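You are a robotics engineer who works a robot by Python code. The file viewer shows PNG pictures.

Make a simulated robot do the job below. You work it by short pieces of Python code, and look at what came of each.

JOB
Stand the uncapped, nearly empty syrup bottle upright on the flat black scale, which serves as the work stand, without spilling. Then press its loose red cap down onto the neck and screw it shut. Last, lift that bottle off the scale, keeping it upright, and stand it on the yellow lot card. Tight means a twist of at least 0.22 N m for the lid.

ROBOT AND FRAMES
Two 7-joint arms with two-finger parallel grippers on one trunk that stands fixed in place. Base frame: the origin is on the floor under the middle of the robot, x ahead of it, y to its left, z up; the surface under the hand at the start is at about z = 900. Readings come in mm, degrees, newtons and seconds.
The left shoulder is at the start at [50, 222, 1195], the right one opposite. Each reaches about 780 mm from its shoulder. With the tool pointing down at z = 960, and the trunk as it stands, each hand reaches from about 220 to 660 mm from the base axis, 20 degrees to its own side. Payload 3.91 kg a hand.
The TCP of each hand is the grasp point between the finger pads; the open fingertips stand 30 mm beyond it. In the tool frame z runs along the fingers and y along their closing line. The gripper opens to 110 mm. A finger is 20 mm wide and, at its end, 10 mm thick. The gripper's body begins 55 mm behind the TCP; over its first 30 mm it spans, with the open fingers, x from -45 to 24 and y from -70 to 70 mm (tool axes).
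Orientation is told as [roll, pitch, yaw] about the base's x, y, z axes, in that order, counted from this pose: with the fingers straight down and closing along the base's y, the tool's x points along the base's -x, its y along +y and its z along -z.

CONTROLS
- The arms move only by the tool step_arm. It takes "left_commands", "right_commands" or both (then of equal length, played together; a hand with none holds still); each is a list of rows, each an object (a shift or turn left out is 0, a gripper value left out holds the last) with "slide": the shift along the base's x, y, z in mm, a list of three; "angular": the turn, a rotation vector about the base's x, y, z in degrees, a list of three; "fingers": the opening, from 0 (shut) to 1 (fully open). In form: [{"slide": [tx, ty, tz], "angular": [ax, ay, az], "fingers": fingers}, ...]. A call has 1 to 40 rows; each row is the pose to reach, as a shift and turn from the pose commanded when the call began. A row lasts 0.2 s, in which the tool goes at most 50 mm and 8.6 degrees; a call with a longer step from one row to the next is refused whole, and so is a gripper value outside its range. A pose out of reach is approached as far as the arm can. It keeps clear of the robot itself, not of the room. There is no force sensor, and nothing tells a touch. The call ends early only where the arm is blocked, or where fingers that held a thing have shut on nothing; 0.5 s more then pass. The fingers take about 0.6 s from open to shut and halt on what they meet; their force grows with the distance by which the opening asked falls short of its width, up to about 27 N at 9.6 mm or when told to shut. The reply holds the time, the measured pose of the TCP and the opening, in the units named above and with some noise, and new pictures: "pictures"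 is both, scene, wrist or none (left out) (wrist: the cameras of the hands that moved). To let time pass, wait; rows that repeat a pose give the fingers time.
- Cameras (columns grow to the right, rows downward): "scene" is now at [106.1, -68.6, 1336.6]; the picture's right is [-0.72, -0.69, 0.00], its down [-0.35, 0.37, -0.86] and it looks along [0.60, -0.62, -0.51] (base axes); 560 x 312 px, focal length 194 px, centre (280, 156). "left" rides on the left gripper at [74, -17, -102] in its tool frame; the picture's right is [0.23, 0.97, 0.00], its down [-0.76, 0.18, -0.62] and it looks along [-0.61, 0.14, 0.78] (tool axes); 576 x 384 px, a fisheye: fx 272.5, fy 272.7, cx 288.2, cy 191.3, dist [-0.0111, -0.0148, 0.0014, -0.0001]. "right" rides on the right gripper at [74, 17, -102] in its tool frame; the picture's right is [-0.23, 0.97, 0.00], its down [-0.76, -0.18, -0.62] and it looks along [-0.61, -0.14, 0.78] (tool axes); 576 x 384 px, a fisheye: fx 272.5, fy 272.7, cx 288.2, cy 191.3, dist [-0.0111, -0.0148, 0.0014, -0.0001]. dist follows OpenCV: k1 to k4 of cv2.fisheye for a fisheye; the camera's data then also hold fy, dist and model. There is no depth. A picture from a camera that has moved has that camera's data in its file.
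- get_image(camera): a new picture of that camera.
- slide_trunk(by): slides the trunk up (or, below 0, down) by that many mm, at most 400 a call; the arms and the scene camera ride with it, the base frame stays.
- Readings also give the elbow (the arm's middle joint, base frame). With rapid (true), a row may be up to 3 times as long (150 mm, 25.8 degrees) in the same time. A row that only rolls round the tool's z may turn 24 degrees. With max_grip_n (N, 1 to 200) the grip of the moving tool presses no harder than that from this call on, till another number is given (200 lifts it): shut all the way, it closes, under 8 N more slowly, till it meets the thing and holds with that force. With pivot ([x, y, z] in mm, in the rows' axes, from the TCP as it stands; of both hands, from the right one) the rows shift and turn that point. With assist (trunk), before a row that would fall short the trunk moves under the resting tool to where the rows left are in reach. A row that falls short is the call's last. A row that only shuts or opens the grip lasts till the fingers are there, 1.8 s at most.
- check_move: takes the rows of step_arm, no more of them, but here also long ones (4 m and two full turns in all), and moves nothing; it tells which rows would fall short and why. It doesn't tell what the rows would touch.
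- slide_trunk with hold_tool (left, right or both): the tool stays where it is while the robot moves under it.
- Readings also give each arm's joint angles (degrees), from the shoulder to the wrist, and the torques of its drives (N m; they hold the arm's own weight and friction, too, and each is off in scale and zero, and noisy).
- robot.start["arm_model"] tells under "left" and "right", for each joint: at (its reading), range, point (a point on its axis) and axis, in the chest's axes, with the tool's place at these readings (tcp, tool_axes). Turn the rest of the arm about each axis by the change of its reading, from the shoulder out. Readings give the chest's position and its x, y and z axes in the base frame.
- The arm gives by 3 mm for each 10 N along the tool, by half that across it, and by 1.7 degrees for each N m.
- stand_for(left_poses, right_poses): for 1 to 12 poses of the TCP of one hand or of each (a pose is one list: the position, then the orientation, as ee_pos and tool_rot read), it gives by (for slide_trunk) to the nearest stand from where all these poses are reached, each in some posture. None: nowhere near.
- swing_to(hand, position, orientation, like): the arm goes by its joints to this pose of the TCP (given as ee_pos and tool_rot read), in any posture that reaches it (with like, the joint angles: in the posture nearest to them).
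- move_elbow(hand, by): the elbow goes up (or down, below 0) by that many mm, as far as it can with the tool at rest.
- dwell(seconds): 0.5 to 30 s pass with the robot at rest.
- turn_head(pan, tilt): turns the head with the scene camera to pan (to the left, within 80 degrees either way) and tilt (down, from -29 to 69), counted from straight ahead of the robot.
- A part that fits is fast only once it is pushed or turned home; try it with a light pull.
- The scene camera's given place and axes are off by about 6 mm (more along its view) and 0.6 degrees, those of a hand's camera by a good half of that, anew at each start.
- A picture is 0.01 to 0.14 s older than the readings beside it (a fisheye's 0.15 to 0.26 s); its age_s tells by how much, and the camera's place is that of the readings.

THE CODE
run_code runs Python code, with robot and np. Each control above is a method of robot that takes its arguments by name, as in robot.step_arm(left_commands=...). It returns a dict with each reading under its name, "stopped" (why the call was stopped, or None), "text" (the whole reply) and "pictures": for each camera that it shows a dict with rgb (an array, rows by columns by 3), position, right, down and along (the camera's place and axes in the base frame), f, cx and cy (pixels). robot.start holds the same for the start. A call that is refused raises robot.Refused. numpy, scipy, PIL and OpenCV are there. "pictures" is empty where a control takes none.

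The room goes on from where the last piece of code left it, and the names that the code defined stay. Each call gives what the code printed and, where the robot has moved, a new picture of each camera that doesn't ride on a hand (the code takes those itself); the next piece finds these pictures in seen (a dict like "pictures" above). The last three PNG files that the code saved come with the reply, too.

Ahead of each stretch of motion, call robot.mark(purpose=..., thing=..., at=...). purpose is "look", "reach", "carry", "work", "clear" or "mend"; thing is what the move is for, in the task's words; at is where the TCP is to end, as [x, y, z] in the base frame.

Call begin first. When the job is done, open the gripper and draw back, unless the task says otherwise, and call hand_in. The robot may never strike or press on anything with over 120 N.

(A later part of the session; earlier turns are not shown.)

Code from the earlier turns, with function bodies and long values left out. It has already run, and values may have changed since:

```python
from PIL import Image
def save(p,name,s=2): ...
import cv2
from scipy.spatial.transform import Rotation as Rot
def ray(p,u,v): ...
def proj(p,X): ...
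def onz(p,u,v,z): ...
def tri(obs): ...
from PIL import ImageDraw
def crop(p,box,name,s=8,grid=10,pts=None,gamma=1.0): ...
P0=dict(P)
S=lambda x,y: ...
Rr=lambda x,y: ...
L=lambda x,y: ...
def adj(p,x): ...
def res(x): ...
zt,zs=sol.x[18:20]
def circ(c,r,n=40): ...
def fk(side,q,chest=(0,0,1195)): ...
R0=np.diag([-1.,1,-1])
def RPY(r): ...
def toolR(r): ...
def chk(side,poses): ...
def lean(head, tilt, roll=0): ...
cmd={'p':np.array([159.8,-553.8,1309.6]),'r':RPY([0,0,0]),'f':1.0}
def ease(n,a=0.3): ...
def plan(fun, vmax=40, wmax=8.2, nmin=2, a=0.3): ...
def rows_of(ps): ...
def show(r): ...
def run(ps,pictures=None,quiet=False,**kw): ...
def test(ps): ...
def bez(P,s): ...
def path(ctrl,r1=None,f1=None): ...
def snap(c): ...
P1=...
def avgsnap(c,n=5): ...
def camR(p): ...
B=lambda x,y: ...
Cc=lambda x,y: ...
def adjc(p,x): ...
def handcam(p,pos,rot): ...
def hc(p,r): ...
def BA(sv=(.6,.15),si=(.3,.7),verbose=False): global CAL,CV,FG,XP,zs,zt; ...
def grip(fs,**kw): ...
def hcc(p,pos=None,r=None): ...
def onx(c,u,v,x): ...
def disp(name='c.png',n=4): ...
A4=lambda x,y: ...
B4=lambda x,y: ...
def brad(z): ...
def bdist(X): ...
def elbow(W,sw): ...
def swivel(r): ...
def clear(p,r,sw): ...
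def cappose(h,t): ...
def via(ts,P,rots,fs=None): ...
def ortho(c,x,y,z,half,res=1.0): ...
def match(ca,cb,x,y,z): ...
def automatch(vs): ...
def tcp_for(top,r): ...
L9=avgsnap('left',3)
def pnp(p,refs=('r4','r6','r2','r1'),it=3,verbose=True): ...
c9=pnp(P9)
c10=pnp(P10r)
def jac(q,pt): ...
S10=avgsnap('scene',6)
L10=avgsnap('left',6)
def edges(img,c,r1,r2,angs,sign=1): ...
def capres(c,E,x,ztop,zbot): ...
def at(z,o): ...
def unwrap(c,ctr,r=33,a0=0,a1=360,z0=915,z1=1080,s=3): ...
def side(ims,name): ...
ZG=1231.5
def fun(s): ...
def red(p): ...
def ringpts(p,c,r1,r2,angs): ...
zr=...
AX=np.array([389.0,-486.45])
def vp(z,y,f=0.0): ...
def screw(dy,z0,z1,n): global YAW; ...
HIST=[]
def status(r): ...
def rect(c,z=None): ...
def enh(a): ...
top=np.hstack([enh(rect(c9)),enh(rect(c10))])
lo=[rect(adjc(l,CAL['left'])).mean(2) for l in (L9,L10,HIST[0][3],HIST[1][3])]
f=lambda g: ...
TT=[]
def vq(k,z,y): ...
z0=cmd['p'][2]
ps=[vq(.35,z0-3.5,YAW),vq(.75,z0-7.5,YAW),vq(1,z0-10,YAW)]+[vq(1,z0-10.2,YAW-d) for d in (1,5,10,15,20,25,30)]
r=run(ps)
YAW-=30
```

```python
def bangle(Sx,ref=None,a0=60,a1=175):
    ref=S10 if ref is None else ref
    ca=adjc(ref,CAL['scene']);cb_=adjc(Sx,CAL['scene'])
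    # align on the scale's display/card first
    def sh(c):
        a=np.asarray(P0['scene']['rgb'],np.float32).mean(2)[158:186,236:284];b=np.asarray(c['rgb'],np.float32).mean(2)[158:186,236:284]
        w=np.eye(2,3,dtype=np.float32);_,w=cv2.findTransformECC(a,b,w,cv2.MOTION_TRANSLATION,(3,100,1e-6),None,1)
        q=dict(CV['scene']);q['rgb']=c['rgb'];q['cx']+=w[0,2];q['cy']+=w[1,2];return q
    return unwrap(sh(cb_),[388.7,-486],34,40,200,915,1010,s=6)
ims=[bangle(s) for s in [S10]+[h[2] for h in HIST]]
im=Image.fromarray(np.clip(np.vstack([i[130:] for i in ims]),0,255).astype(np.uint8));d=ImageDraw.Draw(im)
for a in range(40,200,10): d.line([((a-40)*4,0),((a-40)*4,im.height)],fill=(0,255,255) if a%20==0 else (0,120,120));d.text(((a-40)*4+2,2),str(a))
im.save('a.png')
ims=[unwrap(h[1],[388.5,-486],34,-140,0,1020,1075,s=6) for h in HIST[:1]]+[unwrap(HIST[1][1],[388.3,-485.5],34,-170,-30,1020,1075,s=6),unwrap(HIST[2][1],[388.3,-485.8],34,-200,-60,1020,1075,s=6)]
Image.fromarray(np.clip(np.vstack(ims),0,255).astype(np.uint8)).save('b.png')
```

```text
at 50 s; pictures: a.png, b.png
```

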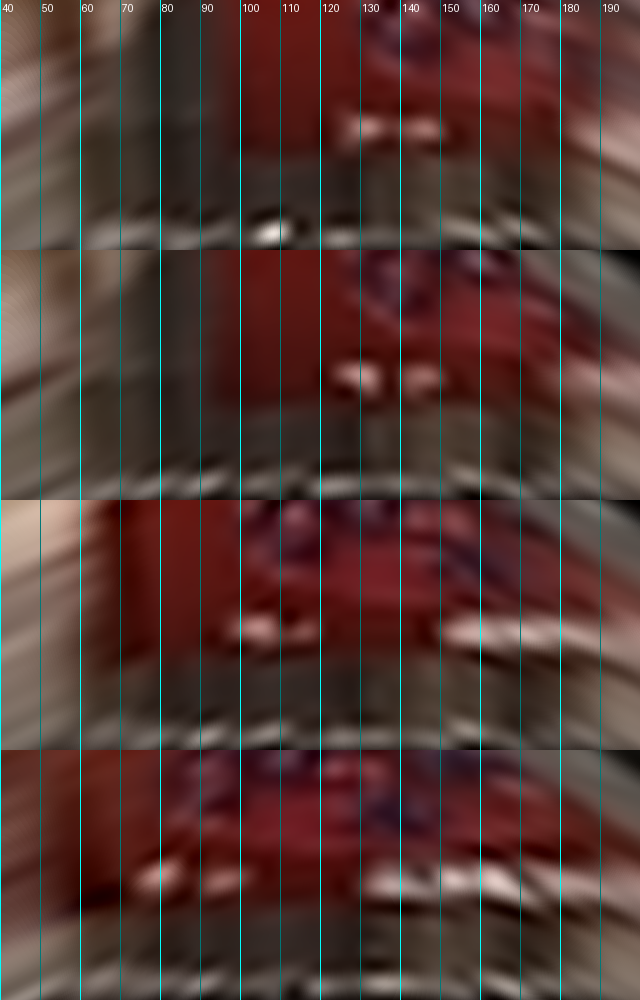

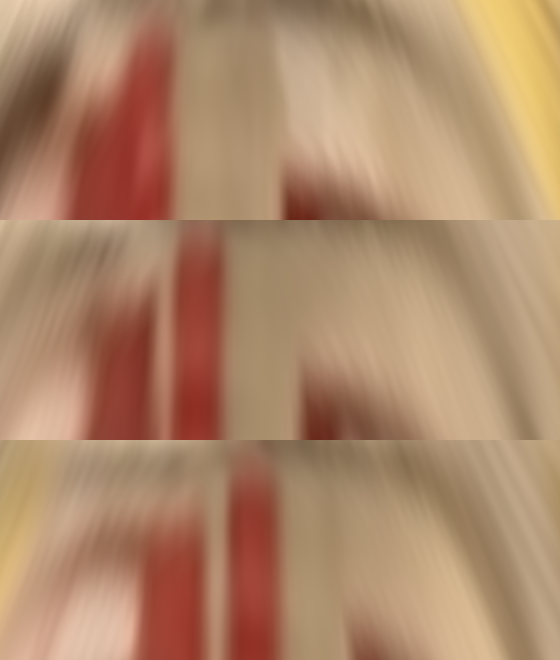

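```python
CARD=np.mean([XP[k] for k in 'ABCD'],0);print(CARD)
rg_=lean(-42,22); Gb=np.array([388.8,-486.2,1212.])
ps=[vq(.75,1216.5,YAW),vq(.35,1223.5,YAW+.2),vq(.05,1228.6,YAW+.4),vq(0,1229.6,YAW+.5)]
pa,ra,_=ps[-1]; ps+=[(pa,ra,0.5)]
rv=(rg_*ra.inv()).as_rotvec()
def fun(s):
    return (pa+(Gb-pa)*s,RPY([0,22*s,YAW+.5+(138-YAW-.5)*s]),0.5)
ps+=plan(fun,a=.25)
Gd=np.array([CARD[0],CARD[1],1212-15.8])
carry=[(bez([Gb,Gb+[0,0,50],Gd+[0,0,62],Gd+[0,0,5]],s),rg_,0.5) for s in np.linspace(0,1,12)[1:]]
t=test(ps+carry);print(len(ps),t)
if 'every row' in t:
    robot.mark(purpose='reach',thing='capped syrup bottle, regrip to carry it',at=[float(x) for x in Gb])
    r=run(ps); R15=r; P15=hcc(avgsnap('right',3)); c15=pnp(P15); print(c15['tcp'],c15['rpy'])
    top=c15['tcp']+c15['T']@np.array([0,-.8,0]); top[2]=1213.3
    crop(c15,(210,90,370,250),'a.png',6,pts=np.r_[proj(c15,circ(top,15.5)),proj(c15,circ([top[0],top[1],zr],15.6))]); disp()
```

```text
[ 582.19 -462.04  897.86]
19 every row is in reach
t 54.3 stopped None 
 pos [388.2, -486.5, 1213.2] rot [0.1, 21.9, 137.8] open 55.6 
 q [129.4, -16.6, 96.1, 99.8, 66.1, 72.7, -41.1] 
 tau [9.46, -2.28, -5.43, -2.62, 0.2, -0.43, 0.0] elbow [276.0, -157.9, 1379.4] chest [0.7, -1.4, 1194.5] 
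 cmd [ 388.8 -486.2 1212. ] [  0.  22. 138.]
pnp n 118 med res 0.11 shift [ 1.19 -0.6  -1.45]
[ 389.36 -486.31 1210.77] [  0.22  21.55 137.46]
at 54 s; pictures: scene, a.png, c.png
```

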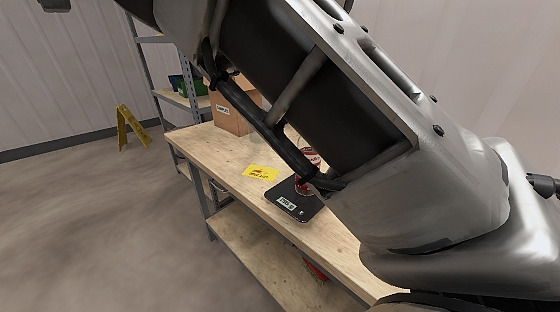

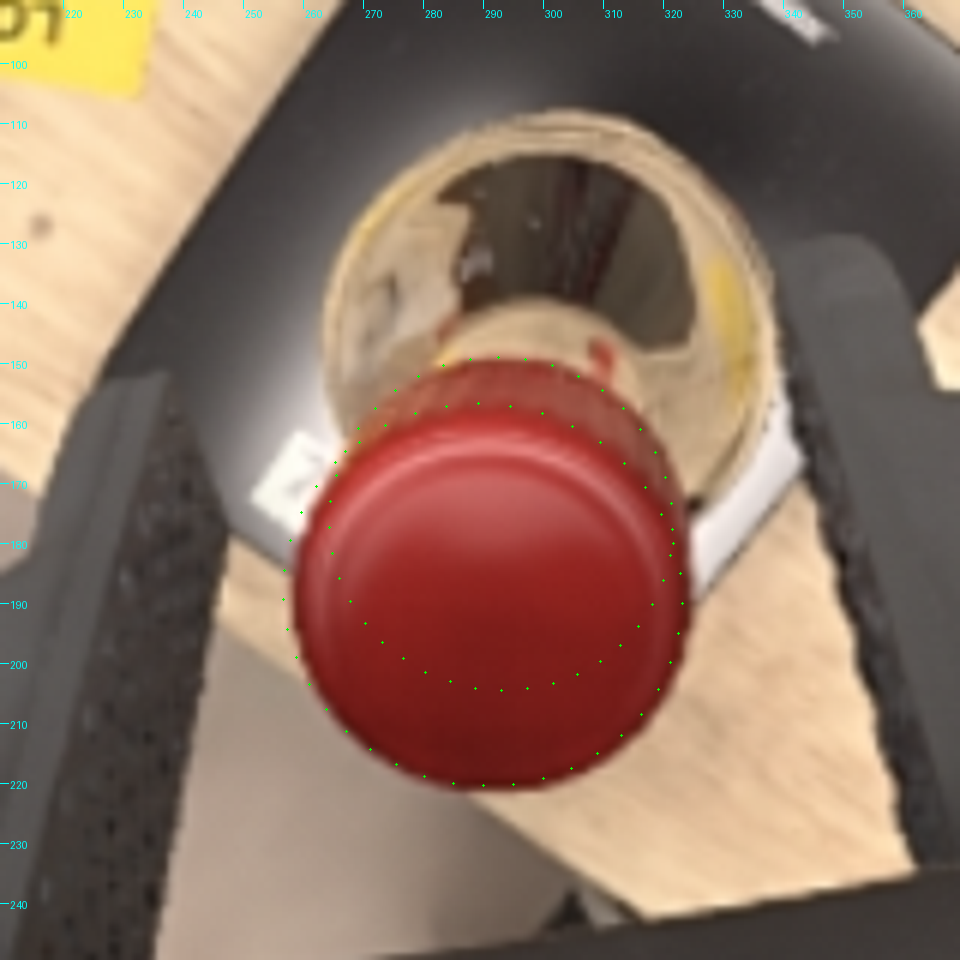

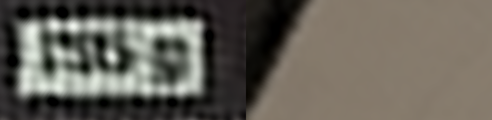

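```python
Gb=Gb+0.7*np.array([-.67,-.74,0])
r=run([(Gb,rg_,.34),(Gb,rg_,0.0)]); R16=r; P16=hcc(avgsnap('right',2)); c16=pnp(P16); print(c16['tcp'],c16['rpy'])
if 29<r['right_opening']<33:
    Gd=np.array([581.2,-462.2,1212-15.8])
    ps=plan(path([Gb+[0,0,62],Gd+[0,0,62],Gd+[0,0,8]]),vmax=20,a=.42)
    t=test(ps);print(len(ps),t)
    if 'every row' in t:
        robot.mark(purpose='carry',thing='capped syrup bottle onto the yellow lot card',at=[float(x) for x in Gd])
        r=run(ps); R17=r; P17=hcc(avgsnap('right',3)); c17=pnp(P17); print(c17['tcp'],c17['rpy'])
        crop(c17,(190,60,410,260),'a.png',5,pts=proj(c17,circ([c17['tcp'][0]+.5,c17['tcp'][1]+.6,zt],34))); crop(avgsnap('scene',3),(200,50,360,230),'b.png',5); save(snap('left'),'c.png',2)
```

```text
t 55.3 stopped None 
 pos [388.1, -486.5, 1212.9] rot [0.0, 21.9, 137.8] open 31.9 
 q [129.4, -16.6, 96.1, 99.9, 66.1, 72.7, -41.2] 
 tau [10.15, -1.54, -5.72, -3.04, 0.14, -0.27, -0.01] elbow [274.8, -157.0, 1379.1] chest [0.8, -1.4, 1194.4] 
 cmd [ 388.33 -486.72 1212.  ] [  0.  22. 138.]
pnp n 128 med res 0.11 shift [ 1.5  -0.21 -0.89]
[ 389.15 -486.8  1211.23] [  0.2   21.71 138.01]
21 every row is in reach
t 60.4 stopped None 
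 pos [581.3, -462.0, 1204.5] rot [0.0, 21.8, 137.8] open 31.9 
 q [115.2, -3.6, 98.8, 49.5, 67.8, 79.2, -4.1] 
 tau [18.45, -2.64, -7.0, -2.66, -0.09, -0.93, 0.02] elbow [319.8, -222.2, 1319.9] chest [1.5, 0.6, 1195.6] 
 cmd [ 581.2 -462.2 1204.2] [  0.  22. 138.]
pnp n 131 med res 0.09 shift [ 1.23 -1.38 -2.42]
[ 581.79 -463.27 1201.94] [  0.12  21.67 137.98]
at 60 s; pictures: scene, a.png, b.png, c.png
```

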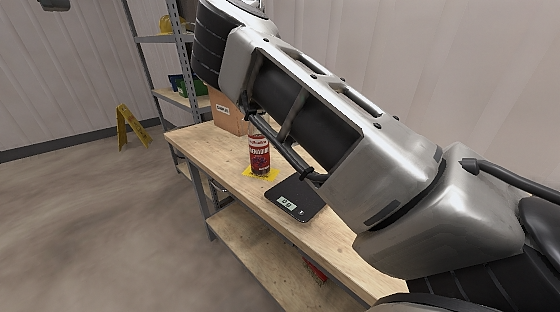

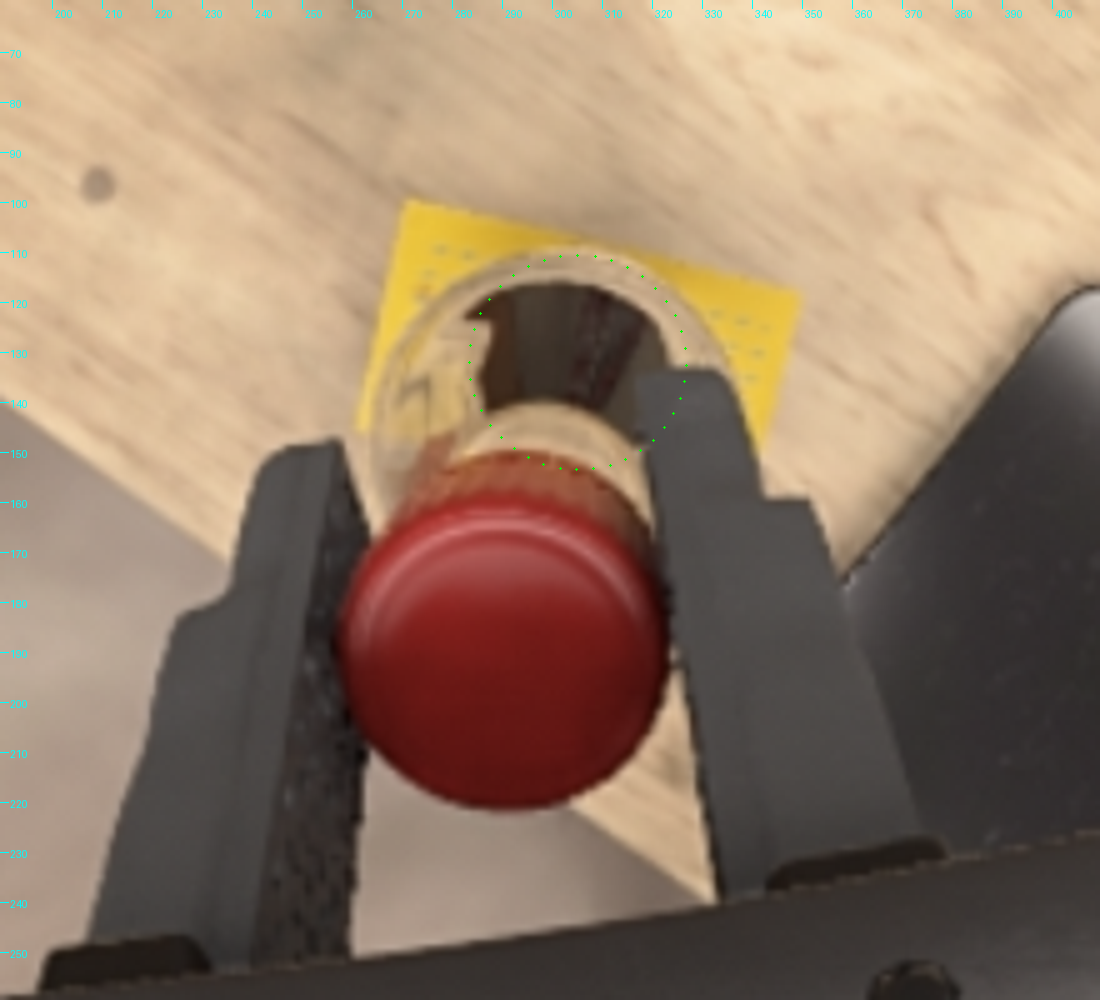

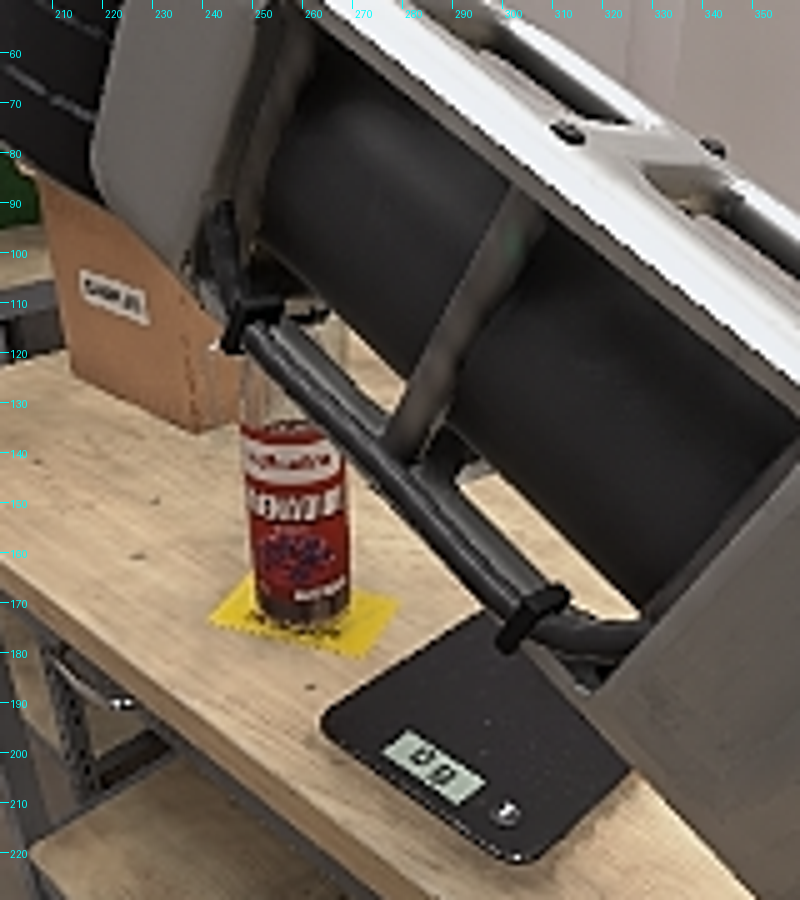

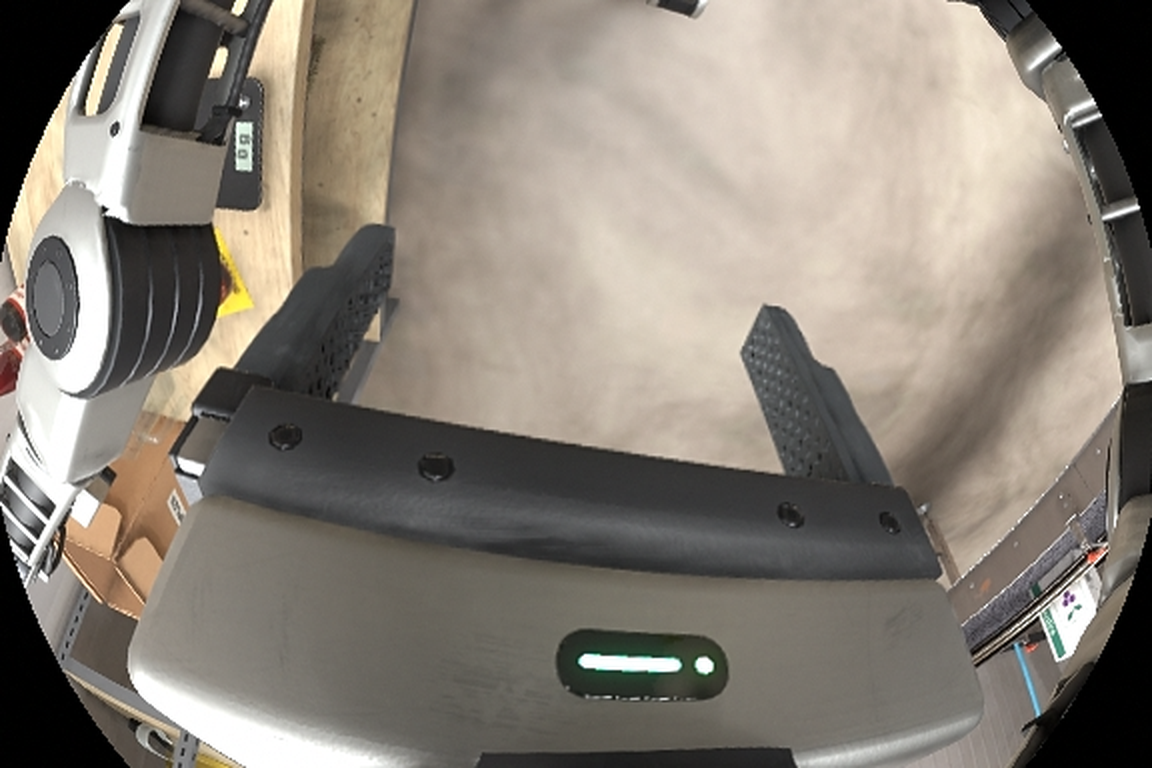

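```python
b=cmd['p'].copy()
r=run([(np.r_[b[:2],z],rg_,None) for z in (1202,1199.3,1197,1195.6,1194.8)]); P18=hcc(avgsnap('right',3)); c18=pnp(P18); print(c18['tcp'],c18['rpy'])
crop(avgsnap('scene',3),(220,110,320,200),'b.png',8)
```

```text
t 61.6 stopped None 
 pos [580.7, -462.0, 1196.8] rot [0.0, 21.9, 137.8] open 31.9 
 q [114.6, -4.3, 99.1, 51.2, 68.2, 78.1, -4.9] 
 tau [16.33, -2.44, -6.17, -2.06, -0.02, -0.9, -0.01] elbow [324.4, -221.3, 1316.9] chest [1.0, 0.8, 1195.6] 
 cmd [ 581.2 -462.2 1194.8] [  0.  22. 138.]
pnp n 130 med res 0.09 shift [ 0.84 -0.78 -0.12]
[ 581.38 -462.7  1194.84] [  0.13  21.68 138.  ]
at 62 s; pictures: scene, b.png
```

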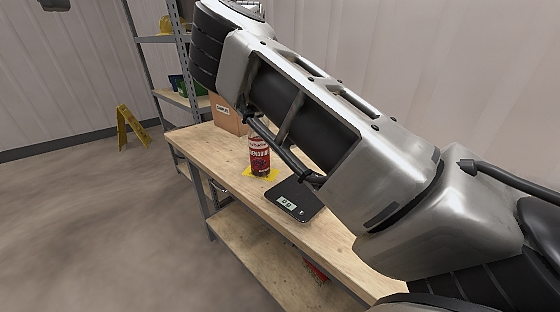

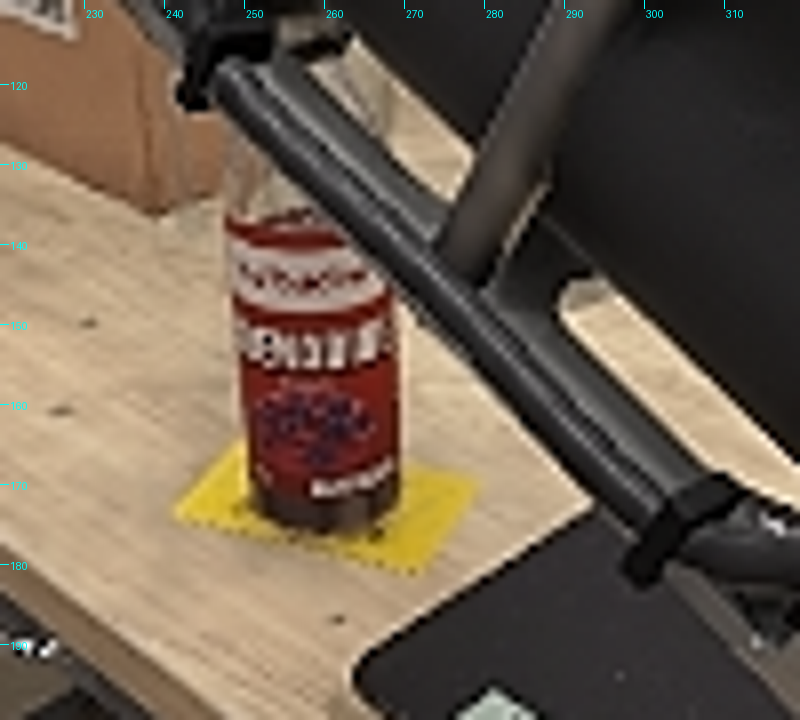

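```python
b=cmd['p'].copy(); zt_=(rg_.as_matrix()@R0)[:,2]; end=np.array([440,-440,1290.])
ps=[(b,rg_,.33),(b,rg_,.55)]
f0=cmd['f'];cmd['f']=.55
ps+=plan(path([b-75*zt_+[-10,5,0],end],None,1.0),vmax=30,a=.4);cmd['f']=f0
t=test(ps);print(len(ps),t)
if 'every row' in t:
    robot.mark(purpose='clear',thing='capped syrup bottle standing on the yellow lot card',at=[float(x) for x in end])
    r=run(ps); P19=hcc(avgsnap('right',3)); S19=avgsnap('scene',3)
    save(P19,'a.png',2.5); side([crop(s,(190,50,400,240),'b.png',3) for s in (P1['scene'],S19)],'b.png')
```

```text
11 every row is in reach
t 66.2 stopped None 
 pos [440.1, -441.4, 1288.3] rot [0.1, 21.9, 138.0] open 108.7 
 q [148.8, -14.1, 119.4, 83.0, 38.2, 70.2, -12.8] 
 tau [9.23, -1.64, -4.16, -4.26, 0.0, -0.46, 0.02] elbow [209.8, -168.4, 1441.2] chest [0.1, -0.5, 1193.9] 
 cmd [ 440. -440. 1290.] [  0.  22. 138.]
at 66 s; pictures: scene, a.png, b.png
```

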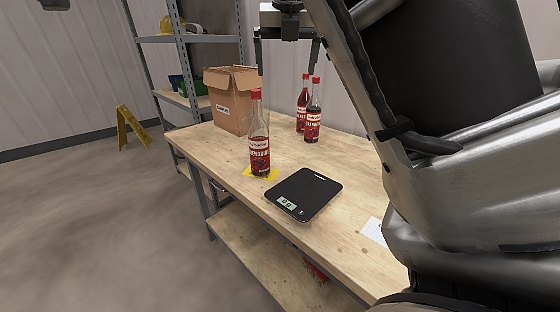

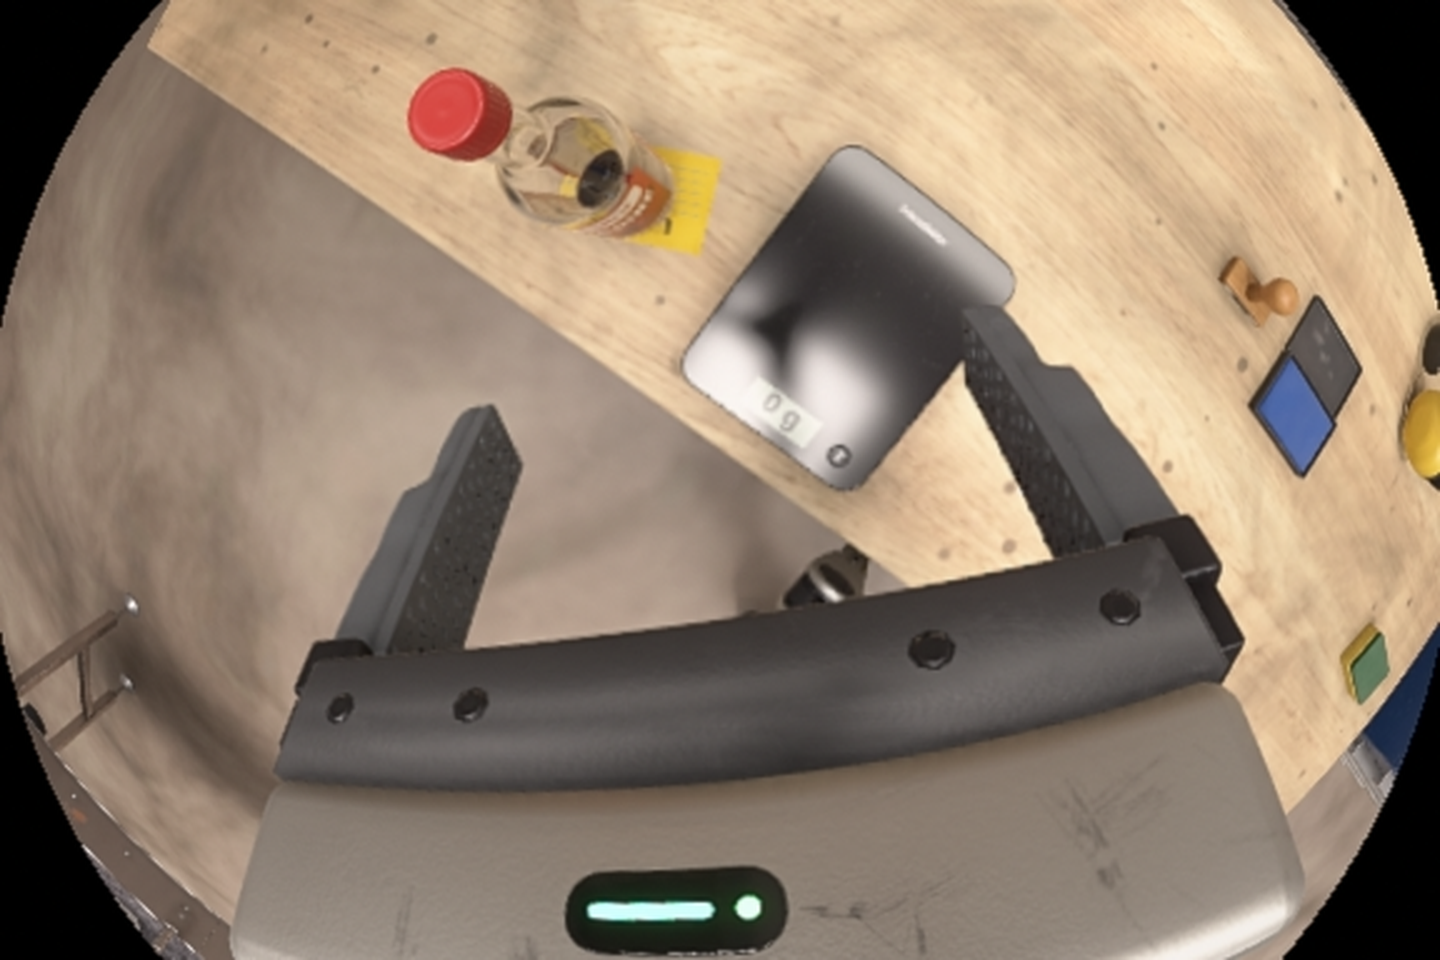

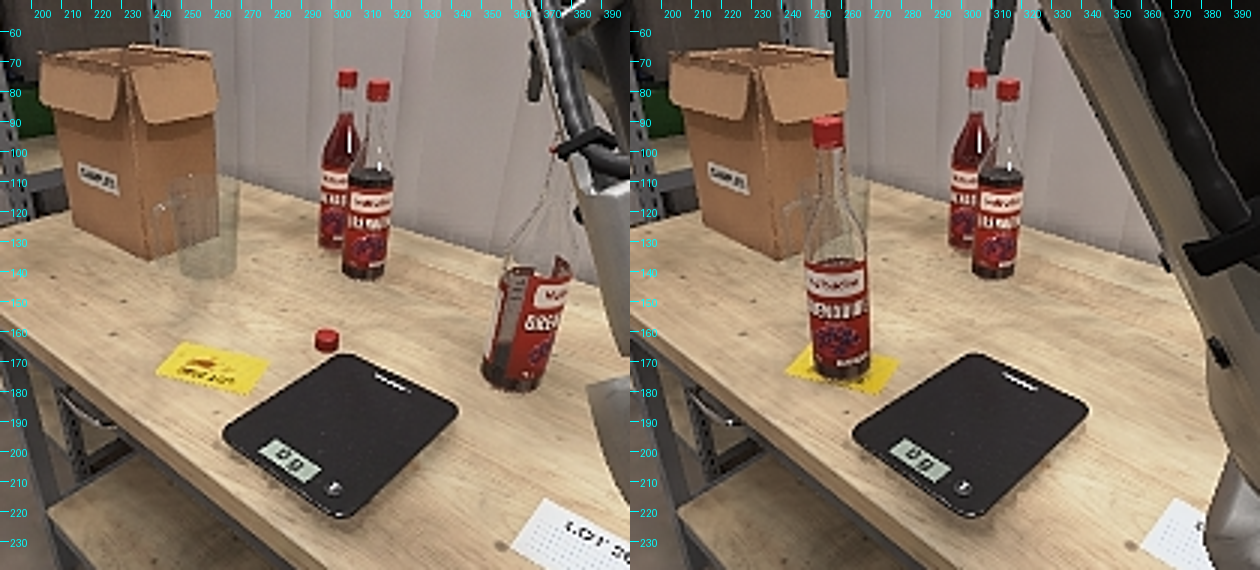

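Request:
hand_in()

```text
Handed in.
```

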